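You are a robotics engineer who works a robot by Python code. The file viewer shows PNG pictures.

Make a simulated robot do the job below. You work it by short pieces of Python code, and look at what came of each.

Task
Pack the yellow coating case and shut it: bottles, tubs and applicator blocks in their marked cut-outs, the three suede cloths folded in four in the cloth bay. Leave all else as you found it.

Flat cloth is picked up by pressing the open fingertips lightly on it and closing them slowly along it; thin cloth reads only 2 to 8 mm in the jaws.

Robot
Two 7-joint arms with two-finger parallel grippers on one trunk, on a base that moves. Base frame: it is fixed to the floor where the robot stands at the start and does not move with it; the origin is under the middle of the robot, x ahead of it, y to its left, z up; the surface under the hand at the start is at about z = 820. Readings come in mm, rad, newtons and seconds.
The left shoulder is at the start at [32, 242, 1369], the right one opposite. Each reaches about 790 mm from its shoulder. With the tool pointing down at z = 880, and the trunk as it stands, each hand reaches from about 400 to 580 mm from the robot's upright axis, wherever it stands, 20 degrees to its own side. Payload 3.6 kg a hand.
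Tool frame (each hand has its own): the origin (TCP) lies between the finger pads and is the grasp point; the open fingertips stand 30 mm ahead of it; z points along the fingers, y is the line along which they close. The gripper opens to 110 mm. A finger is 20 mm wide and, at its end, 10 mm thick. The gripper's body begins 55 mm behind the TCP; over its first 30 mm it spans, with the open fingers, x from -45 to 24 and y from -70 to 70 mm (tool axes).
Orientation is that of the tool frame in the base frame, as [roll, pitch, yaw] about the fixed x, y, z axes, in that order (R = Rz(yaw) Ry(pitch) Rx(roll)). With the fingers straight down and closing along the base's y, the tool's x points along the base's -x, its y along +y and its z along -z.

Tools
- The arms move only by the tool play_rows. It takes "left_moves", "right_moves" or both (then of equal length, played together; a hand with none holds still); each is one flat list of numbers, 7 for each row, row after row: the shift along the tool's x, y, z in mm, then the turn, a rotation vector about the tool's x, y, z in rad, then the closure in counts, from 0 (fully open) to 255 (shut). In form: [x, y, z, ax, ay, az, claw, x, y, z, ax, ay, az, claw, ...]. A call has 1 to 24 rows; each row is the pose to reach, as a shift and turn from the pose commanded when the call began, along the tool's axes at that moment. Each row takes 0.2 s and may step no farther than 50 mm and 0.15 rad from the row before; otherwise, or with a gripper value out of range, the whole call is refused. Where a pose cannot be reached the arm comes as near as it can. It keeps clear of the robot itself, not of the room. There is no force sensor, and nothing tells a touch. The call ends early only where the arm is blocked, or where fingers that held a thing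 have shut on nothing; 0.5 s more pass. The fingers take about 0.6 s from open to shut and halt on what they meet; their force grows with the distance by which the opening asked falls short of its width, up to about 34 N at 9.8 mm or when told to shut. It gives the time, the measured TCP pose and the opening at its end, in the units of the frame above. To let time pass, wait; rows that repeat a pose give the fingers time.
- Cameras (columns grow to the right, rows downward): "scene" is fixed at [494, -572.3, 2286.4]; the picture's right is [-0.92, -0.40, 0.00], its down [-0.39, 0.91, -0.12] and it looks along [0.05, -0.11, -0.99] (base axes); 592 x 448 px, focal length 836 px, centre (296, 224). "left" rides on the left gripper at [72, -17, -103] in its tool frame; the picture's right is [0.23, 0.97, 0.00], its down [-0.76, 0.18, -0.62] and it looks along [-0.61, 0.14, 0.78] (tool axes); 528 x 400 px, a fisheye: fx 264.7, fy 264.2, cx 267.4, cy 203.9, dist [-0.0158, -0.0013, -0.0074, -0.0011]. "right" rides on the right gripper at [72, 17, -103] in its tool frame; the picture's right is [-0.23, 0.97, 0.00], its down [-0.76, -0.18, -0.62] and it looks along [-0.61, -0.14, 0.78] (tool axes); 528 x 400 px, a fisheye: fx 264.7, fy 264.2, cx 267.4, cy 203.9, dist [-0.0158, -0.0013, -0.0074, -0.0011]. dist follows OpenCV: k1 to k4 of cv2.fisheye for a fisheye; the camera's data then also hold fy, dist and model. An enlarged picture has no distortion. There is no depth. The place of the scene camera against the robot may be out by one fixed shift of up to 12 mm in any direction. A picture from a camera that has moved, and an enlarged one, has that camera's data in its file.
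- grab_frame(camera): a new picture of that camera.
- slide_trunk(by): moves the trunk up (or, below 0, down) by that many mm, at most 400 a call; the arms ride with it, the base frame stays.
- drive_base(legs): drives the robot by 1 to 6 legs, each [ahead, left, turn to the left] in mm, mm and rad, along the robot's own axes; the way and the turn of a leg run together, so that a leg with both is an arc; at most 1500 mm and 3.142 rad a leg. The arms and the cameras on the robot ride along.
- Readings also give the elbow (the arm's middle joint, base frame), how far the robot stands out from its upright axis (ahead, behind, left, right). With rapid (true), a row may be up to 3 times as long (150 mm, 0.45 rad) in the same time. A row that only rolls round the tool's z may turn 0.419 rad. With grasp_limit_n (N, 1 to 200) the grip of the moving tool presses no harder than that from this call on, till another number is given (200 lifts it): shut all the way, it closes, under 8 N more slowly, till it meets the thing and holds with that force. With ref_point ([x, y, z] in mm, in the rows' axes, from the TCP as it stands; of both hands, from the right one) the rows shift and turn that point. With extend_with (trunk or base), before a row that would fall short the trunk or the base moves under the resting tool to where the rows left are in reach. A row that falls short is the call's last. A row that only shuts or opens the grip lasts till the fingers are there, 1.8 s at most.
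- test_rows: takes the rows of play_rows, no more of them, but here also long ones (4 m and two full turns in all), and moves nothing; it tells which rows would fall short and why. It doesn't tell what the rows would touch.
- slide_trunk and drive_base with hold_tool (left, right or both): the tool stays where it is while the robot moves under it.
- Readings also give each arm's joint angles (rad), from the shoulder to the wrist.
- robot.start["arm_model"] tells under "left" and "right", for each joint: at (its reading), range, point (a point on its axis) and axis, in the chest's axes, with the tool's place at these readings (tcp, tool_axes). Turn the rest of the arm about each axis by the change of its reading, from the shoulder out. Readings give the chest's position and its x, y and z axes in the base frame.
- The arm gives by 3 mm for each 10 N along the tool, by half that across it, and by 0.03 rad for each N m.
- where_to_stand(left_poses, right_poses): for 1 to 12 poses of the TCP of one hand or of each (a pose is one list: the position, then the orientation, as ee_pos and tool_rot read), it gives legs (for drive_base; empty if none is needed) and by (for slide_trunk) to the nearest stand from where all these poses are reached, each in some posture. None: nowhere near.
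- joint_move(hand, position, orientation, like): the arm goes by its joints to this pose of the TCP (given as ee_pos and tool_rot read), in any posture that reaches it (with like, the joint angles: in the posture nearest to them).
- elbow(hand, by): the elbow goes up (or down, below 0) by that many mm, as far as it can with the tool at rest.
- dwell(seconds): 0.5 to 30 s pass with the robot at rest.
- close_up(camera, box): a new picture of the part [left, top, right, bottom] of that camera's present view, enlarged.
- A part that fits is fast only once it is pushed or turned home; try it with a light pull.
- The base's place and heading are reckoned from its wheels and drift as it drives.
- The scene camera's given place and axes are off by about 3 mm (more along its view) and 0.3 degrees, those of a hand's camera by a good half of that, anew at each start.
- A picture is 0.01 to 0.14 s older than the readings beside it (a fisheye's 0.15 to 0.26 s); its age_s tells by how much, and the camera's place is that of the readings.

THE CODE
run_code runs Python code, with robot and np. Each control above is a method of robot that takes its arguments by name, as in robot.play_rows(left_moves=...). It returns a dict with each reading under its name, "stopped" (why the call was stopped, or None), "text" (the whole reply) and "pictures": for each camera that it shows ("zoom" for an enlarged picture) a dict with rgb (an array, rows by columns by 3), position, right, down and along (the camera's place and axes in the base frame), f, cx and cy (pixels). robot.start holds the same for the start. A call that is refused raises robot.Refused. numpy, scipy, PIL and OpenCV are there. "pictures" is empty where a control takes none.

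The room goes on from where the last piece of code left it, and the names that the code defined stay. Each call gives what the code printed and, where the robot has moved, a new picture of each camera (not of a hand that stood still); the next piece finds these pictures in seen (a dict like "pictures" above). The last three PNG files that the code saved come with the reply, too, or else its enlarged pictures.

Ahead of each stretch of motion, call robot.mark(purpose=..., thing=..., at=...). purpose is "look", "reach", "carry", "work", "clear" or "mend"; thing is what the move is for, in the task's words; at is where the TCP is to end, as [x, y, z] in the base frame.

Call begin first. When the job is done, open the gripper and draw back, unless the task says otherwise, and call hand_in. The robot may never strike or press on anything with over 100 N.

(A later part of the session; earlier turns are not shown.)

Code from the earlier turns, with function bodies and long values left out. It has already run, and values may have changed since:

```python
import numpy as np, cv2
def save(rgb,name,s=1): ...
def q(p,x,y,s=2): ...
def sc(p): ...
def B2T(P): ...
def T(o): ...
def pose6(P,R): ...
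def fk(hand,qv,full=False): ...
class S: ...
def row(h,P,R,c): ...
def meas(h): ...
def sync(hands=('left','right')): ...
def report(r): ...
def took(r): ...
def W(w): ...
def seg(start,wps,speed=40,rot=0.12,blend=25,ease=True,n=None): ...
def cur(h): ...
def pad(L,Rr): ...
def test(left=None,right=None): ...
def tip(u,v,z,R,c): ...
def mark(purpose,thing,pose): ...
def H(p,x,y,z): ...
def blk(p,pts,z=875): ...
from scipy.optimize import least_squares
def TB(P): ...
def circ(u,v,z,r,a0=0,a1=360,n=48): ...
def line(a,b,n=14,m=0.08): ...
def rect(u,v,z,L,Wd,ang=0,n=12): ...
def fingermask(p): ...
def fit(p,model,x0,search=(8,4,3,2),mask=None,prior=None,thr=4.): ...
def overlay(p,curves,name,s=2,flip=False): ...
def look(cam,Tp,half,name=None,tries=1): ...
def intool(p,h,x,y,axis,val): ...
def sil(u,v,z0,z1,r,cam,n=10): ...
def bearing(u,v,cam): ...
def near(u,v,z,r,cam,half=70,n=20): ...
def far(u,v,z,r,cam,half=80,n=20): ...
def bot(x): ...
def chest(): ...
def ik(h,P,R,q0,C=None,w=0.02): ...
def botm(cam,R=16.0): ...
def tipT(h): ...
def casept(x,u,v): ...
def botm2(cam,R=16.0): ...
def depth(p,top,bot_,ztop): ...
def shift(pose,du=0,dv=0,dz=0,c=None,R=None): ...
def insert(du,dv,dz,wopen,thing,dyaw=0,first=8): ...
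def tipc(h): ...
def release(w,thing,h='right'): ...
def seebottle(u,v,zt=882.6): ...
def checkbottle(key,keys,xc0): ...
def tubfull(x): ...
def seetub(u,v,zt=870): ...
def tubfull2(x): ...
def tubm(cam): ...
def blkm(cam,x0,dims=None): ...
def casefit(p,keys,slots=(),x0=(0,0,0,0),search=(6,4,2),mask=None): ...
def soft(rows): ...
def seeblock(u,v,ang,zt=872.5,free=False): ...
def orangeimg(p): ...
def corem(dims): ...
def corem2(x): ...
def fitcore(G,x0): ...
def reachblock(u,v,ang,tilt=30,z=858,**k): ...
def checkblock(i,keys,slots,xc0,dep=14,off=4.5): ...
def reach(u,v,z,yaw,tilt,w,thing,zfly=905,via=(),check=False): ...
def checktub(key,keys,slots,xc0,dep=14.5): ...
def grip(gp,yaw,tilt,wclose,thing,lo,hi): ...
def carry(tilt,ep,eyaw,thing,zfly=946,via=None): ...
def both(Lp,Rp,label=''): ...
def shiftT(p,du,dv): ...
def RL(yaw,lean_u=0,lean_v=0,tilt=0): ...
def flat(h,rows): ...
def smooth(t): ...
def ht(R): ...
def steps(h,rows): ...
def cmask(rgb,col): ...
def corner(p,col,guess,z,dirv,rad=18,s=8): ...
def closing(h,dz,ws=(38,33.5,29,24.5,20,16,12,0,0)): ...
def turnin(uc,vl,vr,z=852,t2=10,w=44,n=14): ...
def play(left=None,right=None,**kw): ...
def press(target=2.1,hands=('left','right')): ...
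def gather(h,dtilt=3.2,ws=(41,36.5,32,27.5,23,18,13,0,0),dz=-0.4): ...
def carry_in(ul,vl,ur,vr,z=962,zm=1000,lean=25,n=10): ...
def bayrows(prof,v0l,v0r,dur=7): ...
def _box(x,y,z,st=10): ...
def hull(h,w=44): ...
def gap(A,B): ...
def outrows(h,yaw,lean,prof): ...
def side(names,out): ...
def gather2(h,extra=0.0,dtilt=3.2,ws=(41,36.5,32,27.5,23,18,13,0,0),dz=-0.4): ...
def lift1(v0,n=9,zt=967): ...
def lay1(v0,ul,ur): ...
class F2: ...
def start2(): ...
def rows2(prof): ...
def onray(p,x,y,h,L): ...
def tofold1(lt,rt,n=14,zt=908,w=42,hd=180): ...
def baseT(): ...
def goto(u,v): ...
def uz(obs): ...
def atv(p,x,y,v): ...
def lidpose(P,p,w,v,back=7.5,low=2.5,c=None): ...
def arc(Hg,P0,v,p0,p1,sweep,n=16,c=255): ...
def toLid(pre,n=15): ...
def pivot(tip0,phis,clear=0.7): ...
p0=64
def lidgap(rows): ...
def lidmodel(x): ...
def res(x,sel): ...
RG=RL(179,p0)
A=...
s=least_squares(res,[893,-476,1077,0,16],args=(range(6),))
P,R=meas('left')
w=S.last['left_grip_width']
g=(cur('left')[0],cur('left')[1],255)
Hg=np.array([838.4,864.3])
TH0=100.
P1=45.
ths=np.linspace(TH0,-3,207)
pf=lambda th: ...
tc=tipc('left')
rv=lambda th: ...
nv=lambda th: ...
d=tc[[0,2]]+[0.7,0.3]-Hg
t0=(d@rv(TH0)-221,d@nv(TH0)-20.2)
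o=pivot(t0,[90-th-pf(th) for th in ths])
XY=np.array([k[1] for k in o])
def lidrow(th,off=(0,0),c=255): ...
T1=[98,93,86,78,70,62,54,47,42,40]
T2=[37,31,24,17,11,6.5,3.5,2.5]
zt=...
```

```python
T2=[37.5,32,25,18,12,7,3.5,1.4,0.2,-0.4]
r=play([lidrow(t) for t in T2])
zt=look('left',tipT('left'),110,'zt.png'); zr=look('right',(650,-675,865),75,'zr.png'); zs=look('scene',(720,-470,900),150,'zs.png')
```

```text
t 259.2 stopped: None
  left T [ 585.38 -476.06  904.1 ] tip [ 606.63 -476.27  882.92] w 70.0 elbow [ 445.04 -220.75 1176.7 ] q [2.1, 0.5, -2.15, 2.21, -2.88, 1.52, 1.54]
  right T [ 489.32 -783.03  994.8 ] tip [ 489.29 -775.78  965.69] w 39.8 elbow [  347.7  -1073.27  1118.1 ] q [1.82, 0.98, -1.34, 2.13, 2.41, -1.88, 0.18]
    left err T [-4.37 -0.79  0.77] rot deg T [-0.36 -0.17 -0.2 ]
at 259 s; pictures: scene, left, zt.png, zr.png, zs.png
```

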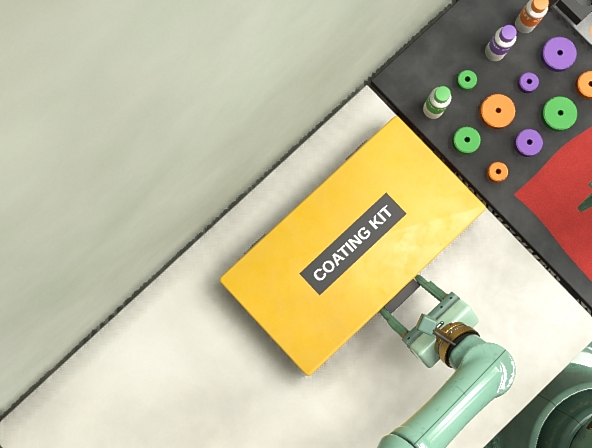

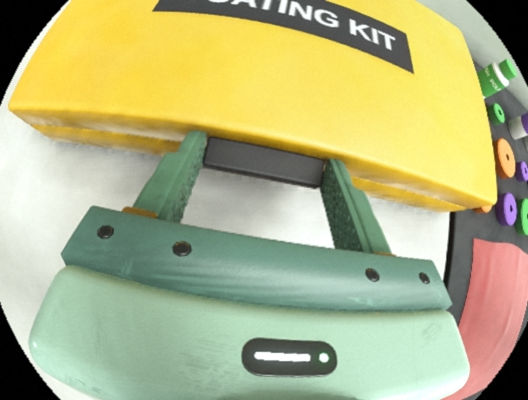

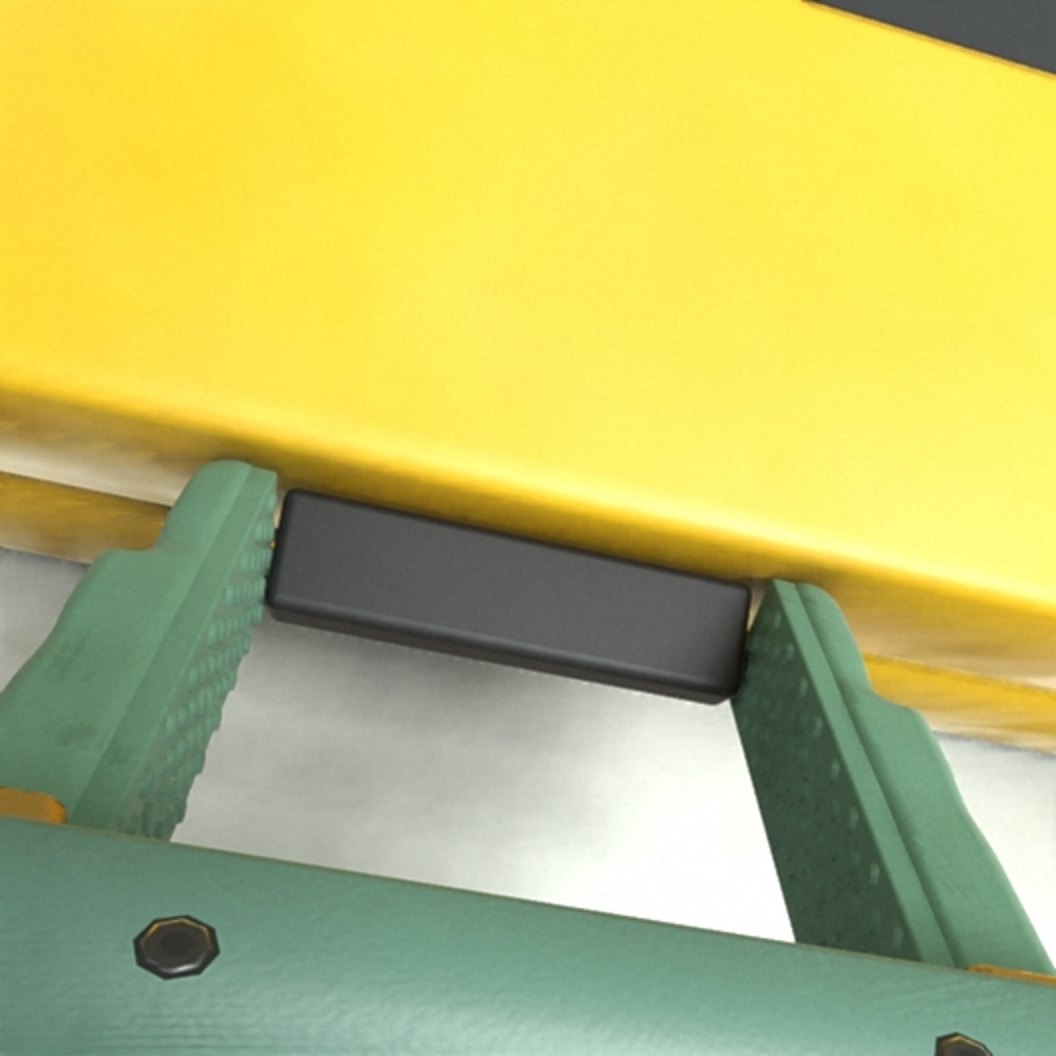

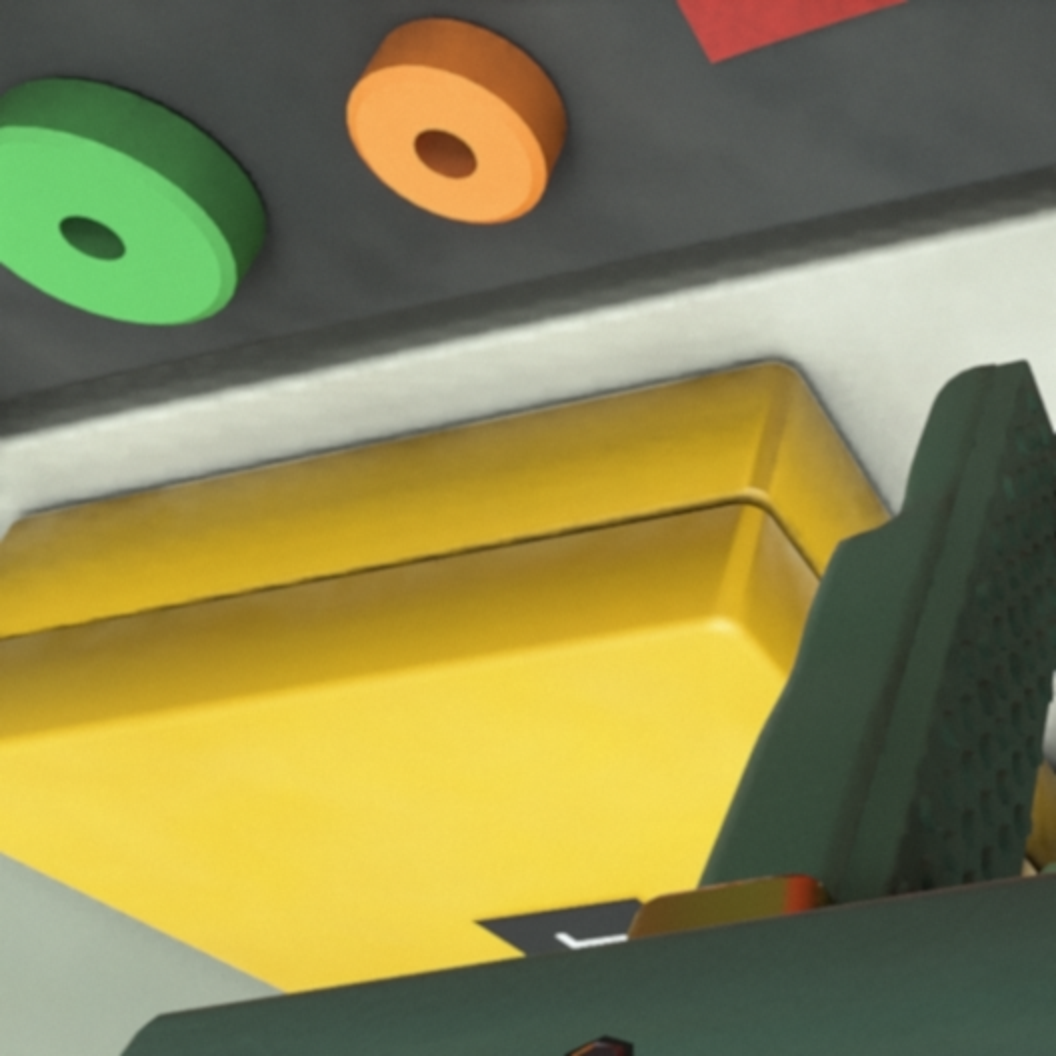

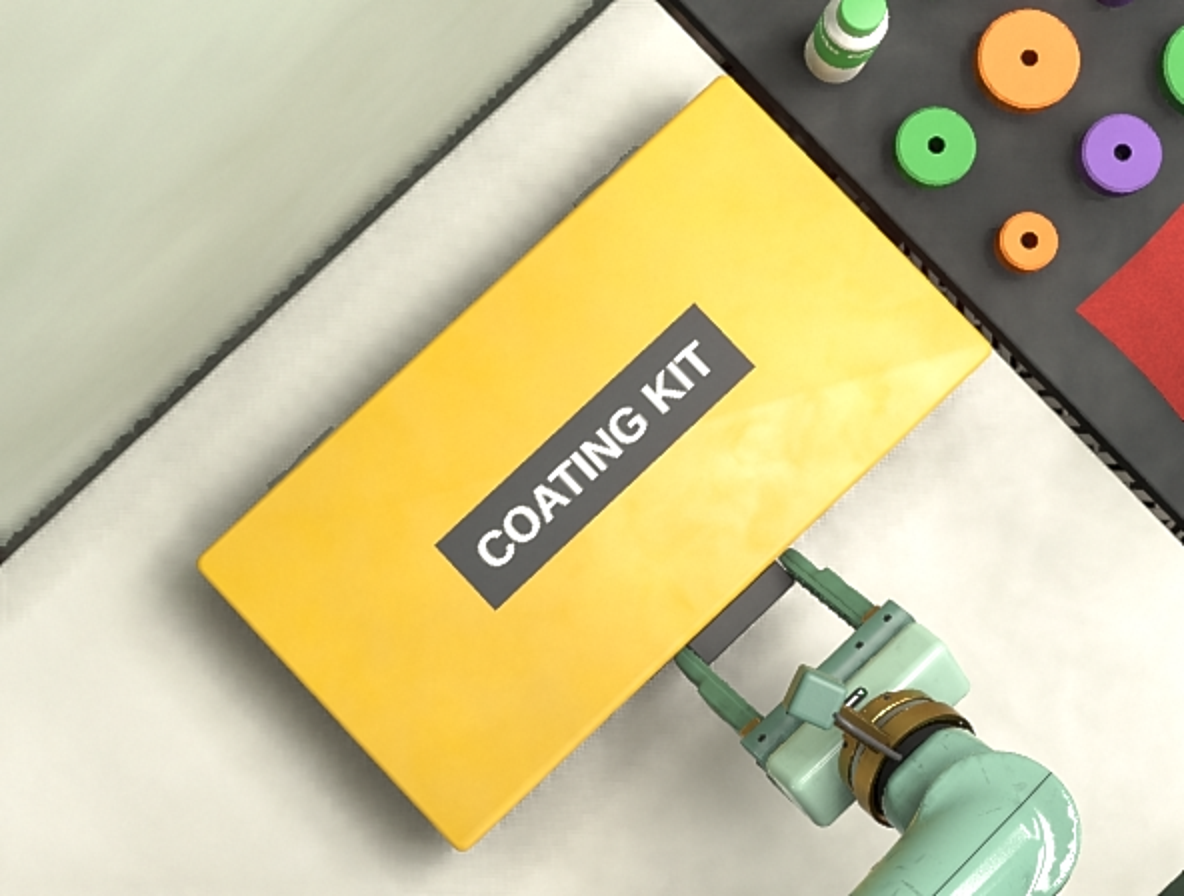

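```python
c=cur('left'); r=play([shift(c,-3,0,-2.5),shift(c,-4.2,0,-5)])
zr=look('right',(640,-675,865),45,'zr.png'); zt=look('left',(612,-400,865),70,'zt.png')
```

```text
t 260.0 stopped: None
  left T [ 585.29 -476.1   902.4 ] tip [ 606.62 -476.33  881.31] w 70.0 elbow [ 444.59 -227.49 1187.2 ] q [2.14, 0.47, -2.2, 2.21, -2.86, 1.49, 1.59]
  right T [ 489.59 -782.91  995.  ] tip [ 489.57 -775.66  965.89] w 39.8 elbow [  347.7  -1073.27  1118.1 ] q [1.82, 0.98, -1.34, 2.13, 2.42, -1.88, 0.18]
    left err T [-0.26 -0.83  4.07] rot deg T [-0.37 -0.4  -0.25]
at 260 s; pictures: scene, zr.png, zt.png
```

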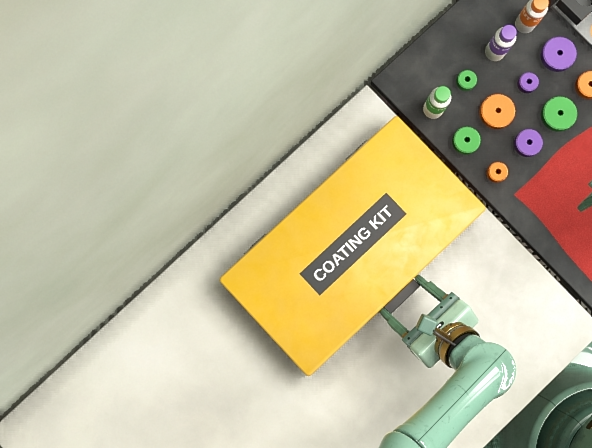

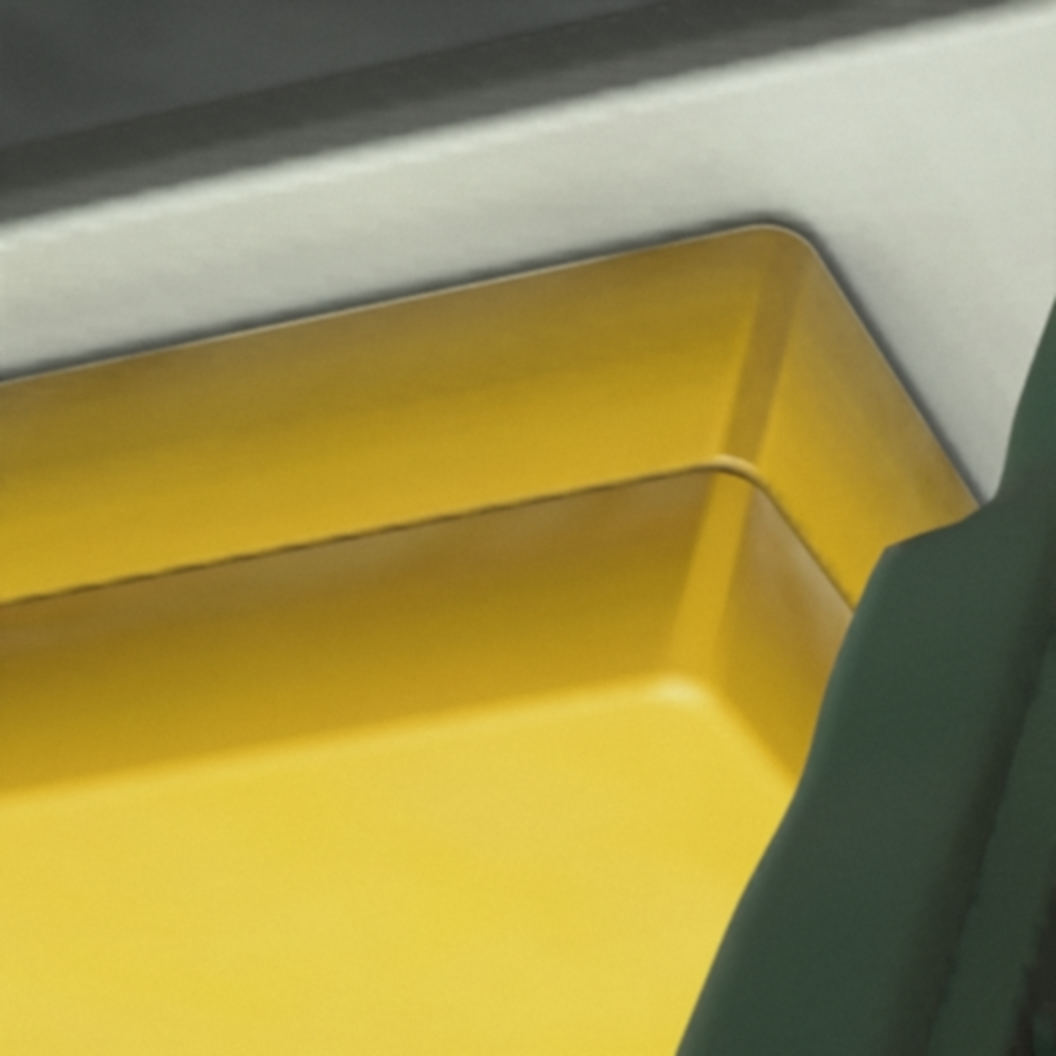

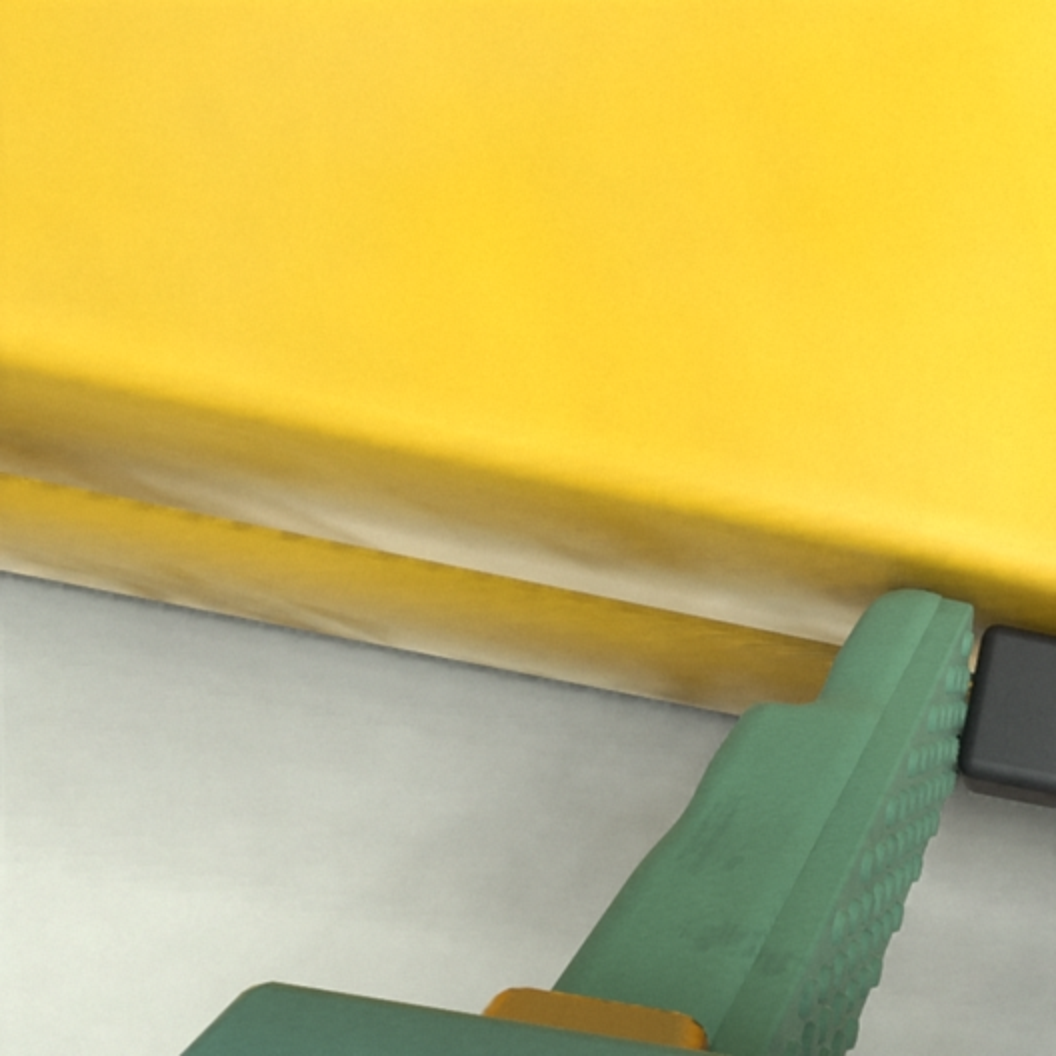

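```python
t=tipc('left')
A=[tip(t[0],t[1],t[2]+3.2,RL(179,45),W(80)),tip(t[0]-1,t[1],t[2]+4,RL(179,45),W(90)),tip(t[0]-6,t[1],t[2]+7,RL(179,44.5),W(92)),tip(t[0]-22,t[1],t[2]+18,RL(179,43),W(94)),tip(t[0]-46,t[1]+3,t[2]+36,RL(179,40),W(96)),tip(t[0]-70,t[1]+7,t[2]+56,RL(179,36),W(98)),tip(t[0]-88,t[1]+10,t[2]+72,RL(179,33),W(100)),tip(t[0]-94,t[1]+11,t[2]+78,RL(179,32),W(100))]
if test(A):
    mark('clear','lid of the yellow case',A[-1]); r=play(A)
    zr=look('right',(700,-675,865),60,'zr.png'); zt=look('left',(612,-470,865),170,'zt.png')
    ps=sc(robot.grab_frame(camera='scene')['pictures']['scene']); p_0=robot.start['pictures']['scene']
    save(np.concatenate([p_0['rgb'],ps['rgb']],1),'cmp.png',1.6)
```

```text
test 8 rows: every row is in reach
t 262.2 stopped: None
  left T [ 497.7  -465.01  980.9 ] tip [ 513.56 -465.09  955.44] w 101.0 elbow [ 403.48 -193.13 1243.9 ] q [2.37, 0.6, -1.98, 2.44, -2.33, 1.56, 1.41]
  right T [ 490.4  -782.77  994.7 ] tip [ 490.34 -775.53  965.59] w 39.8 elbow [  347.78 -1073.45  1116.9 ] q [1.82, 0.98, -1.34, 2.13, 2.42, -1.88, 0.18]
    left err T [ 0.86 -0.74  0.37] rot deg T [-0.01  0.08 -0.25]
at 262 s; pictures: scene, left, zr.png, zt.png, cmp.png
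```

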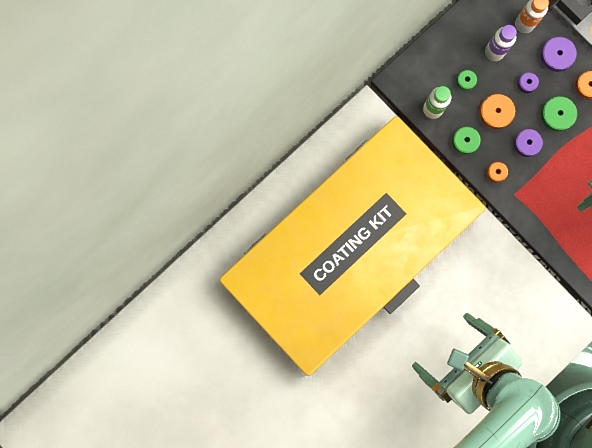

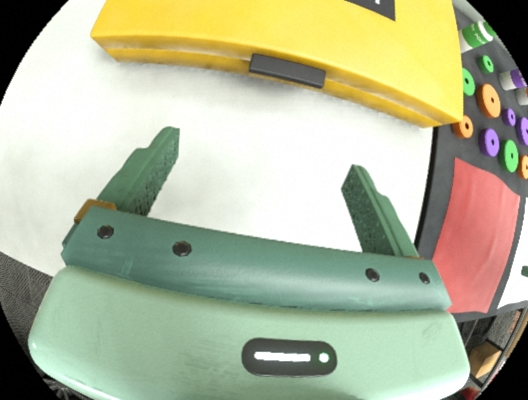

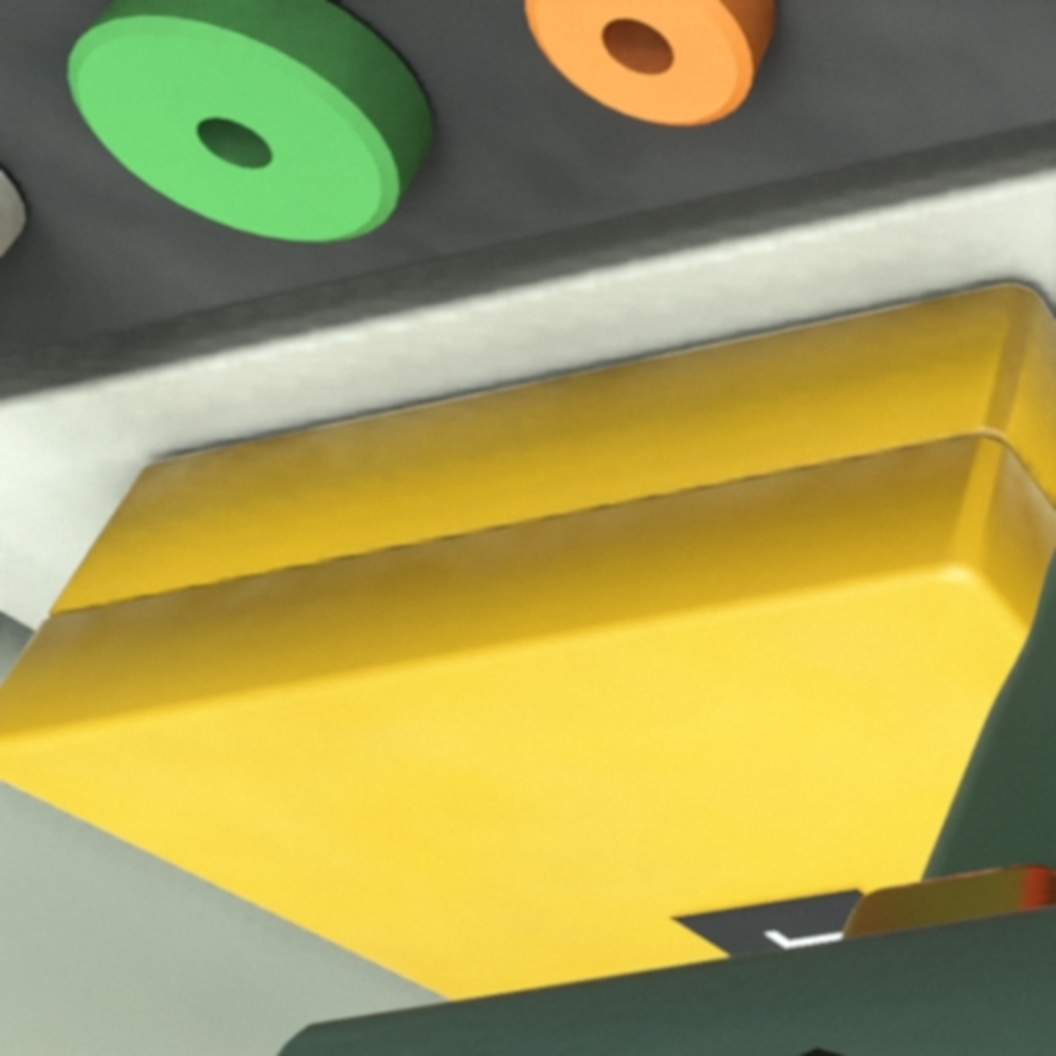

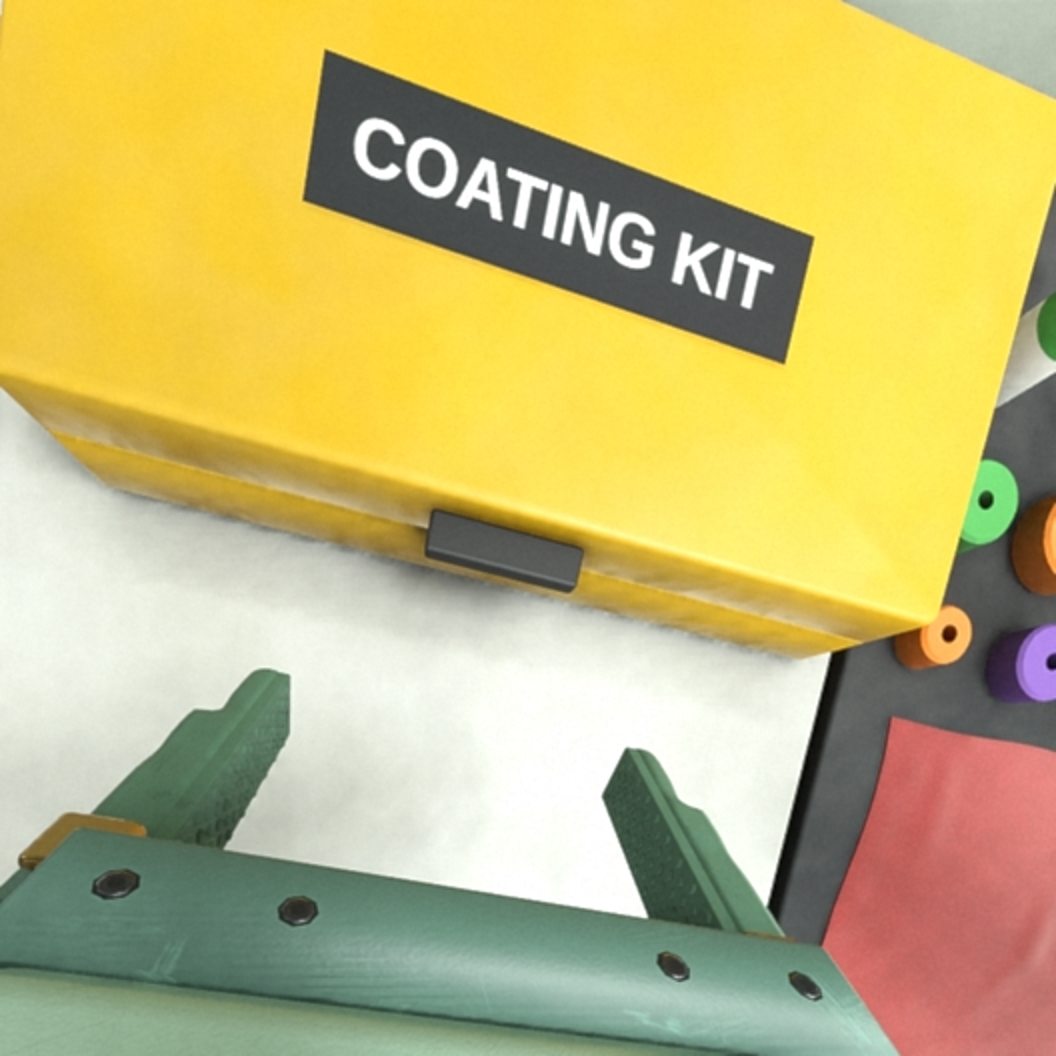

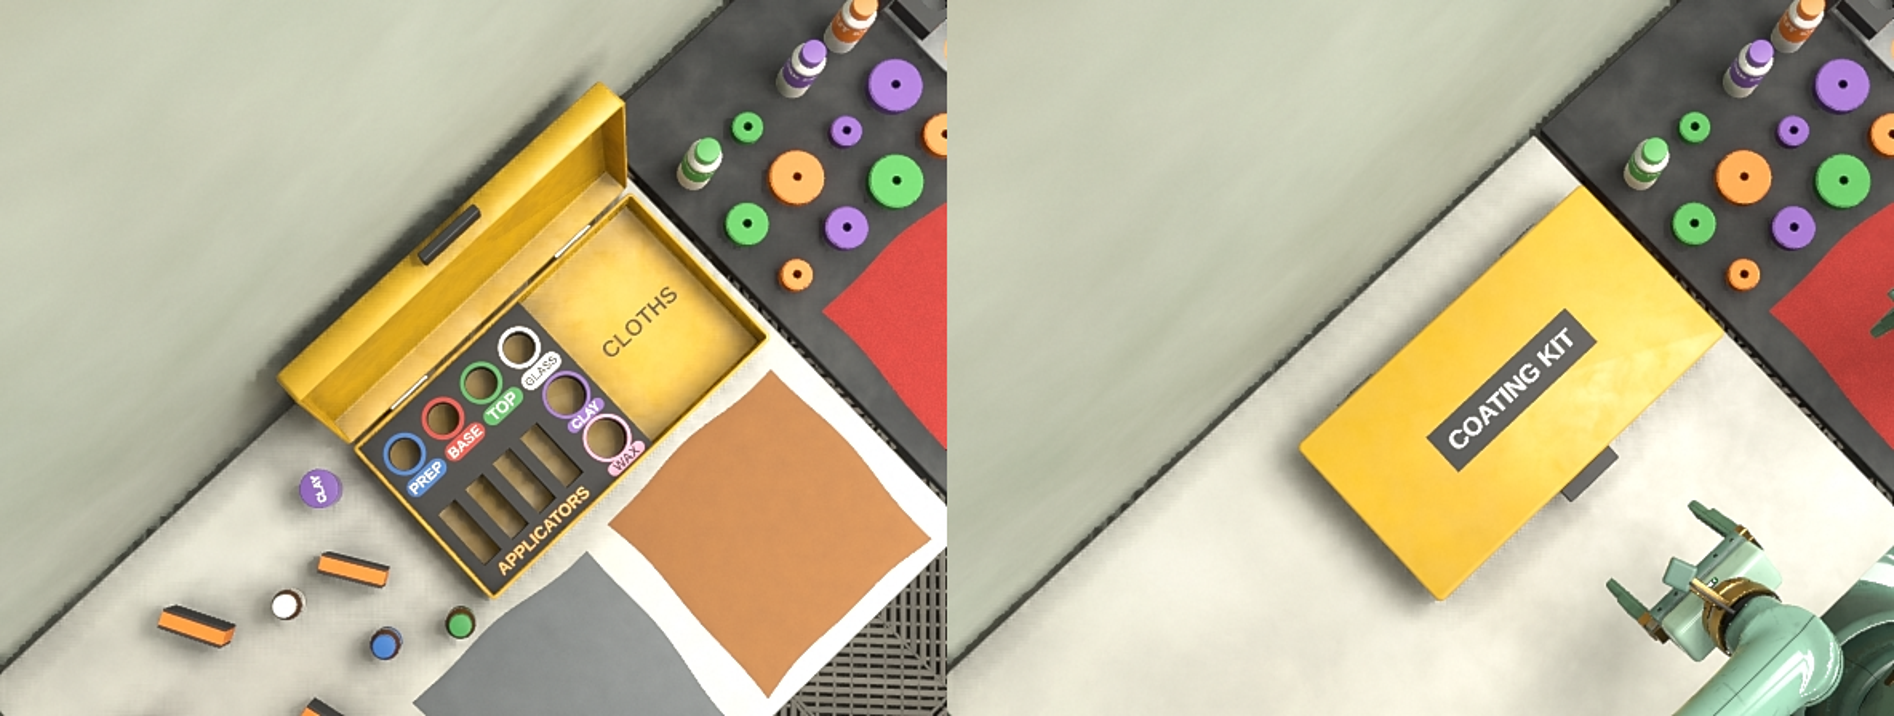

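Request:
hand_in()

```text
Handed in.
```

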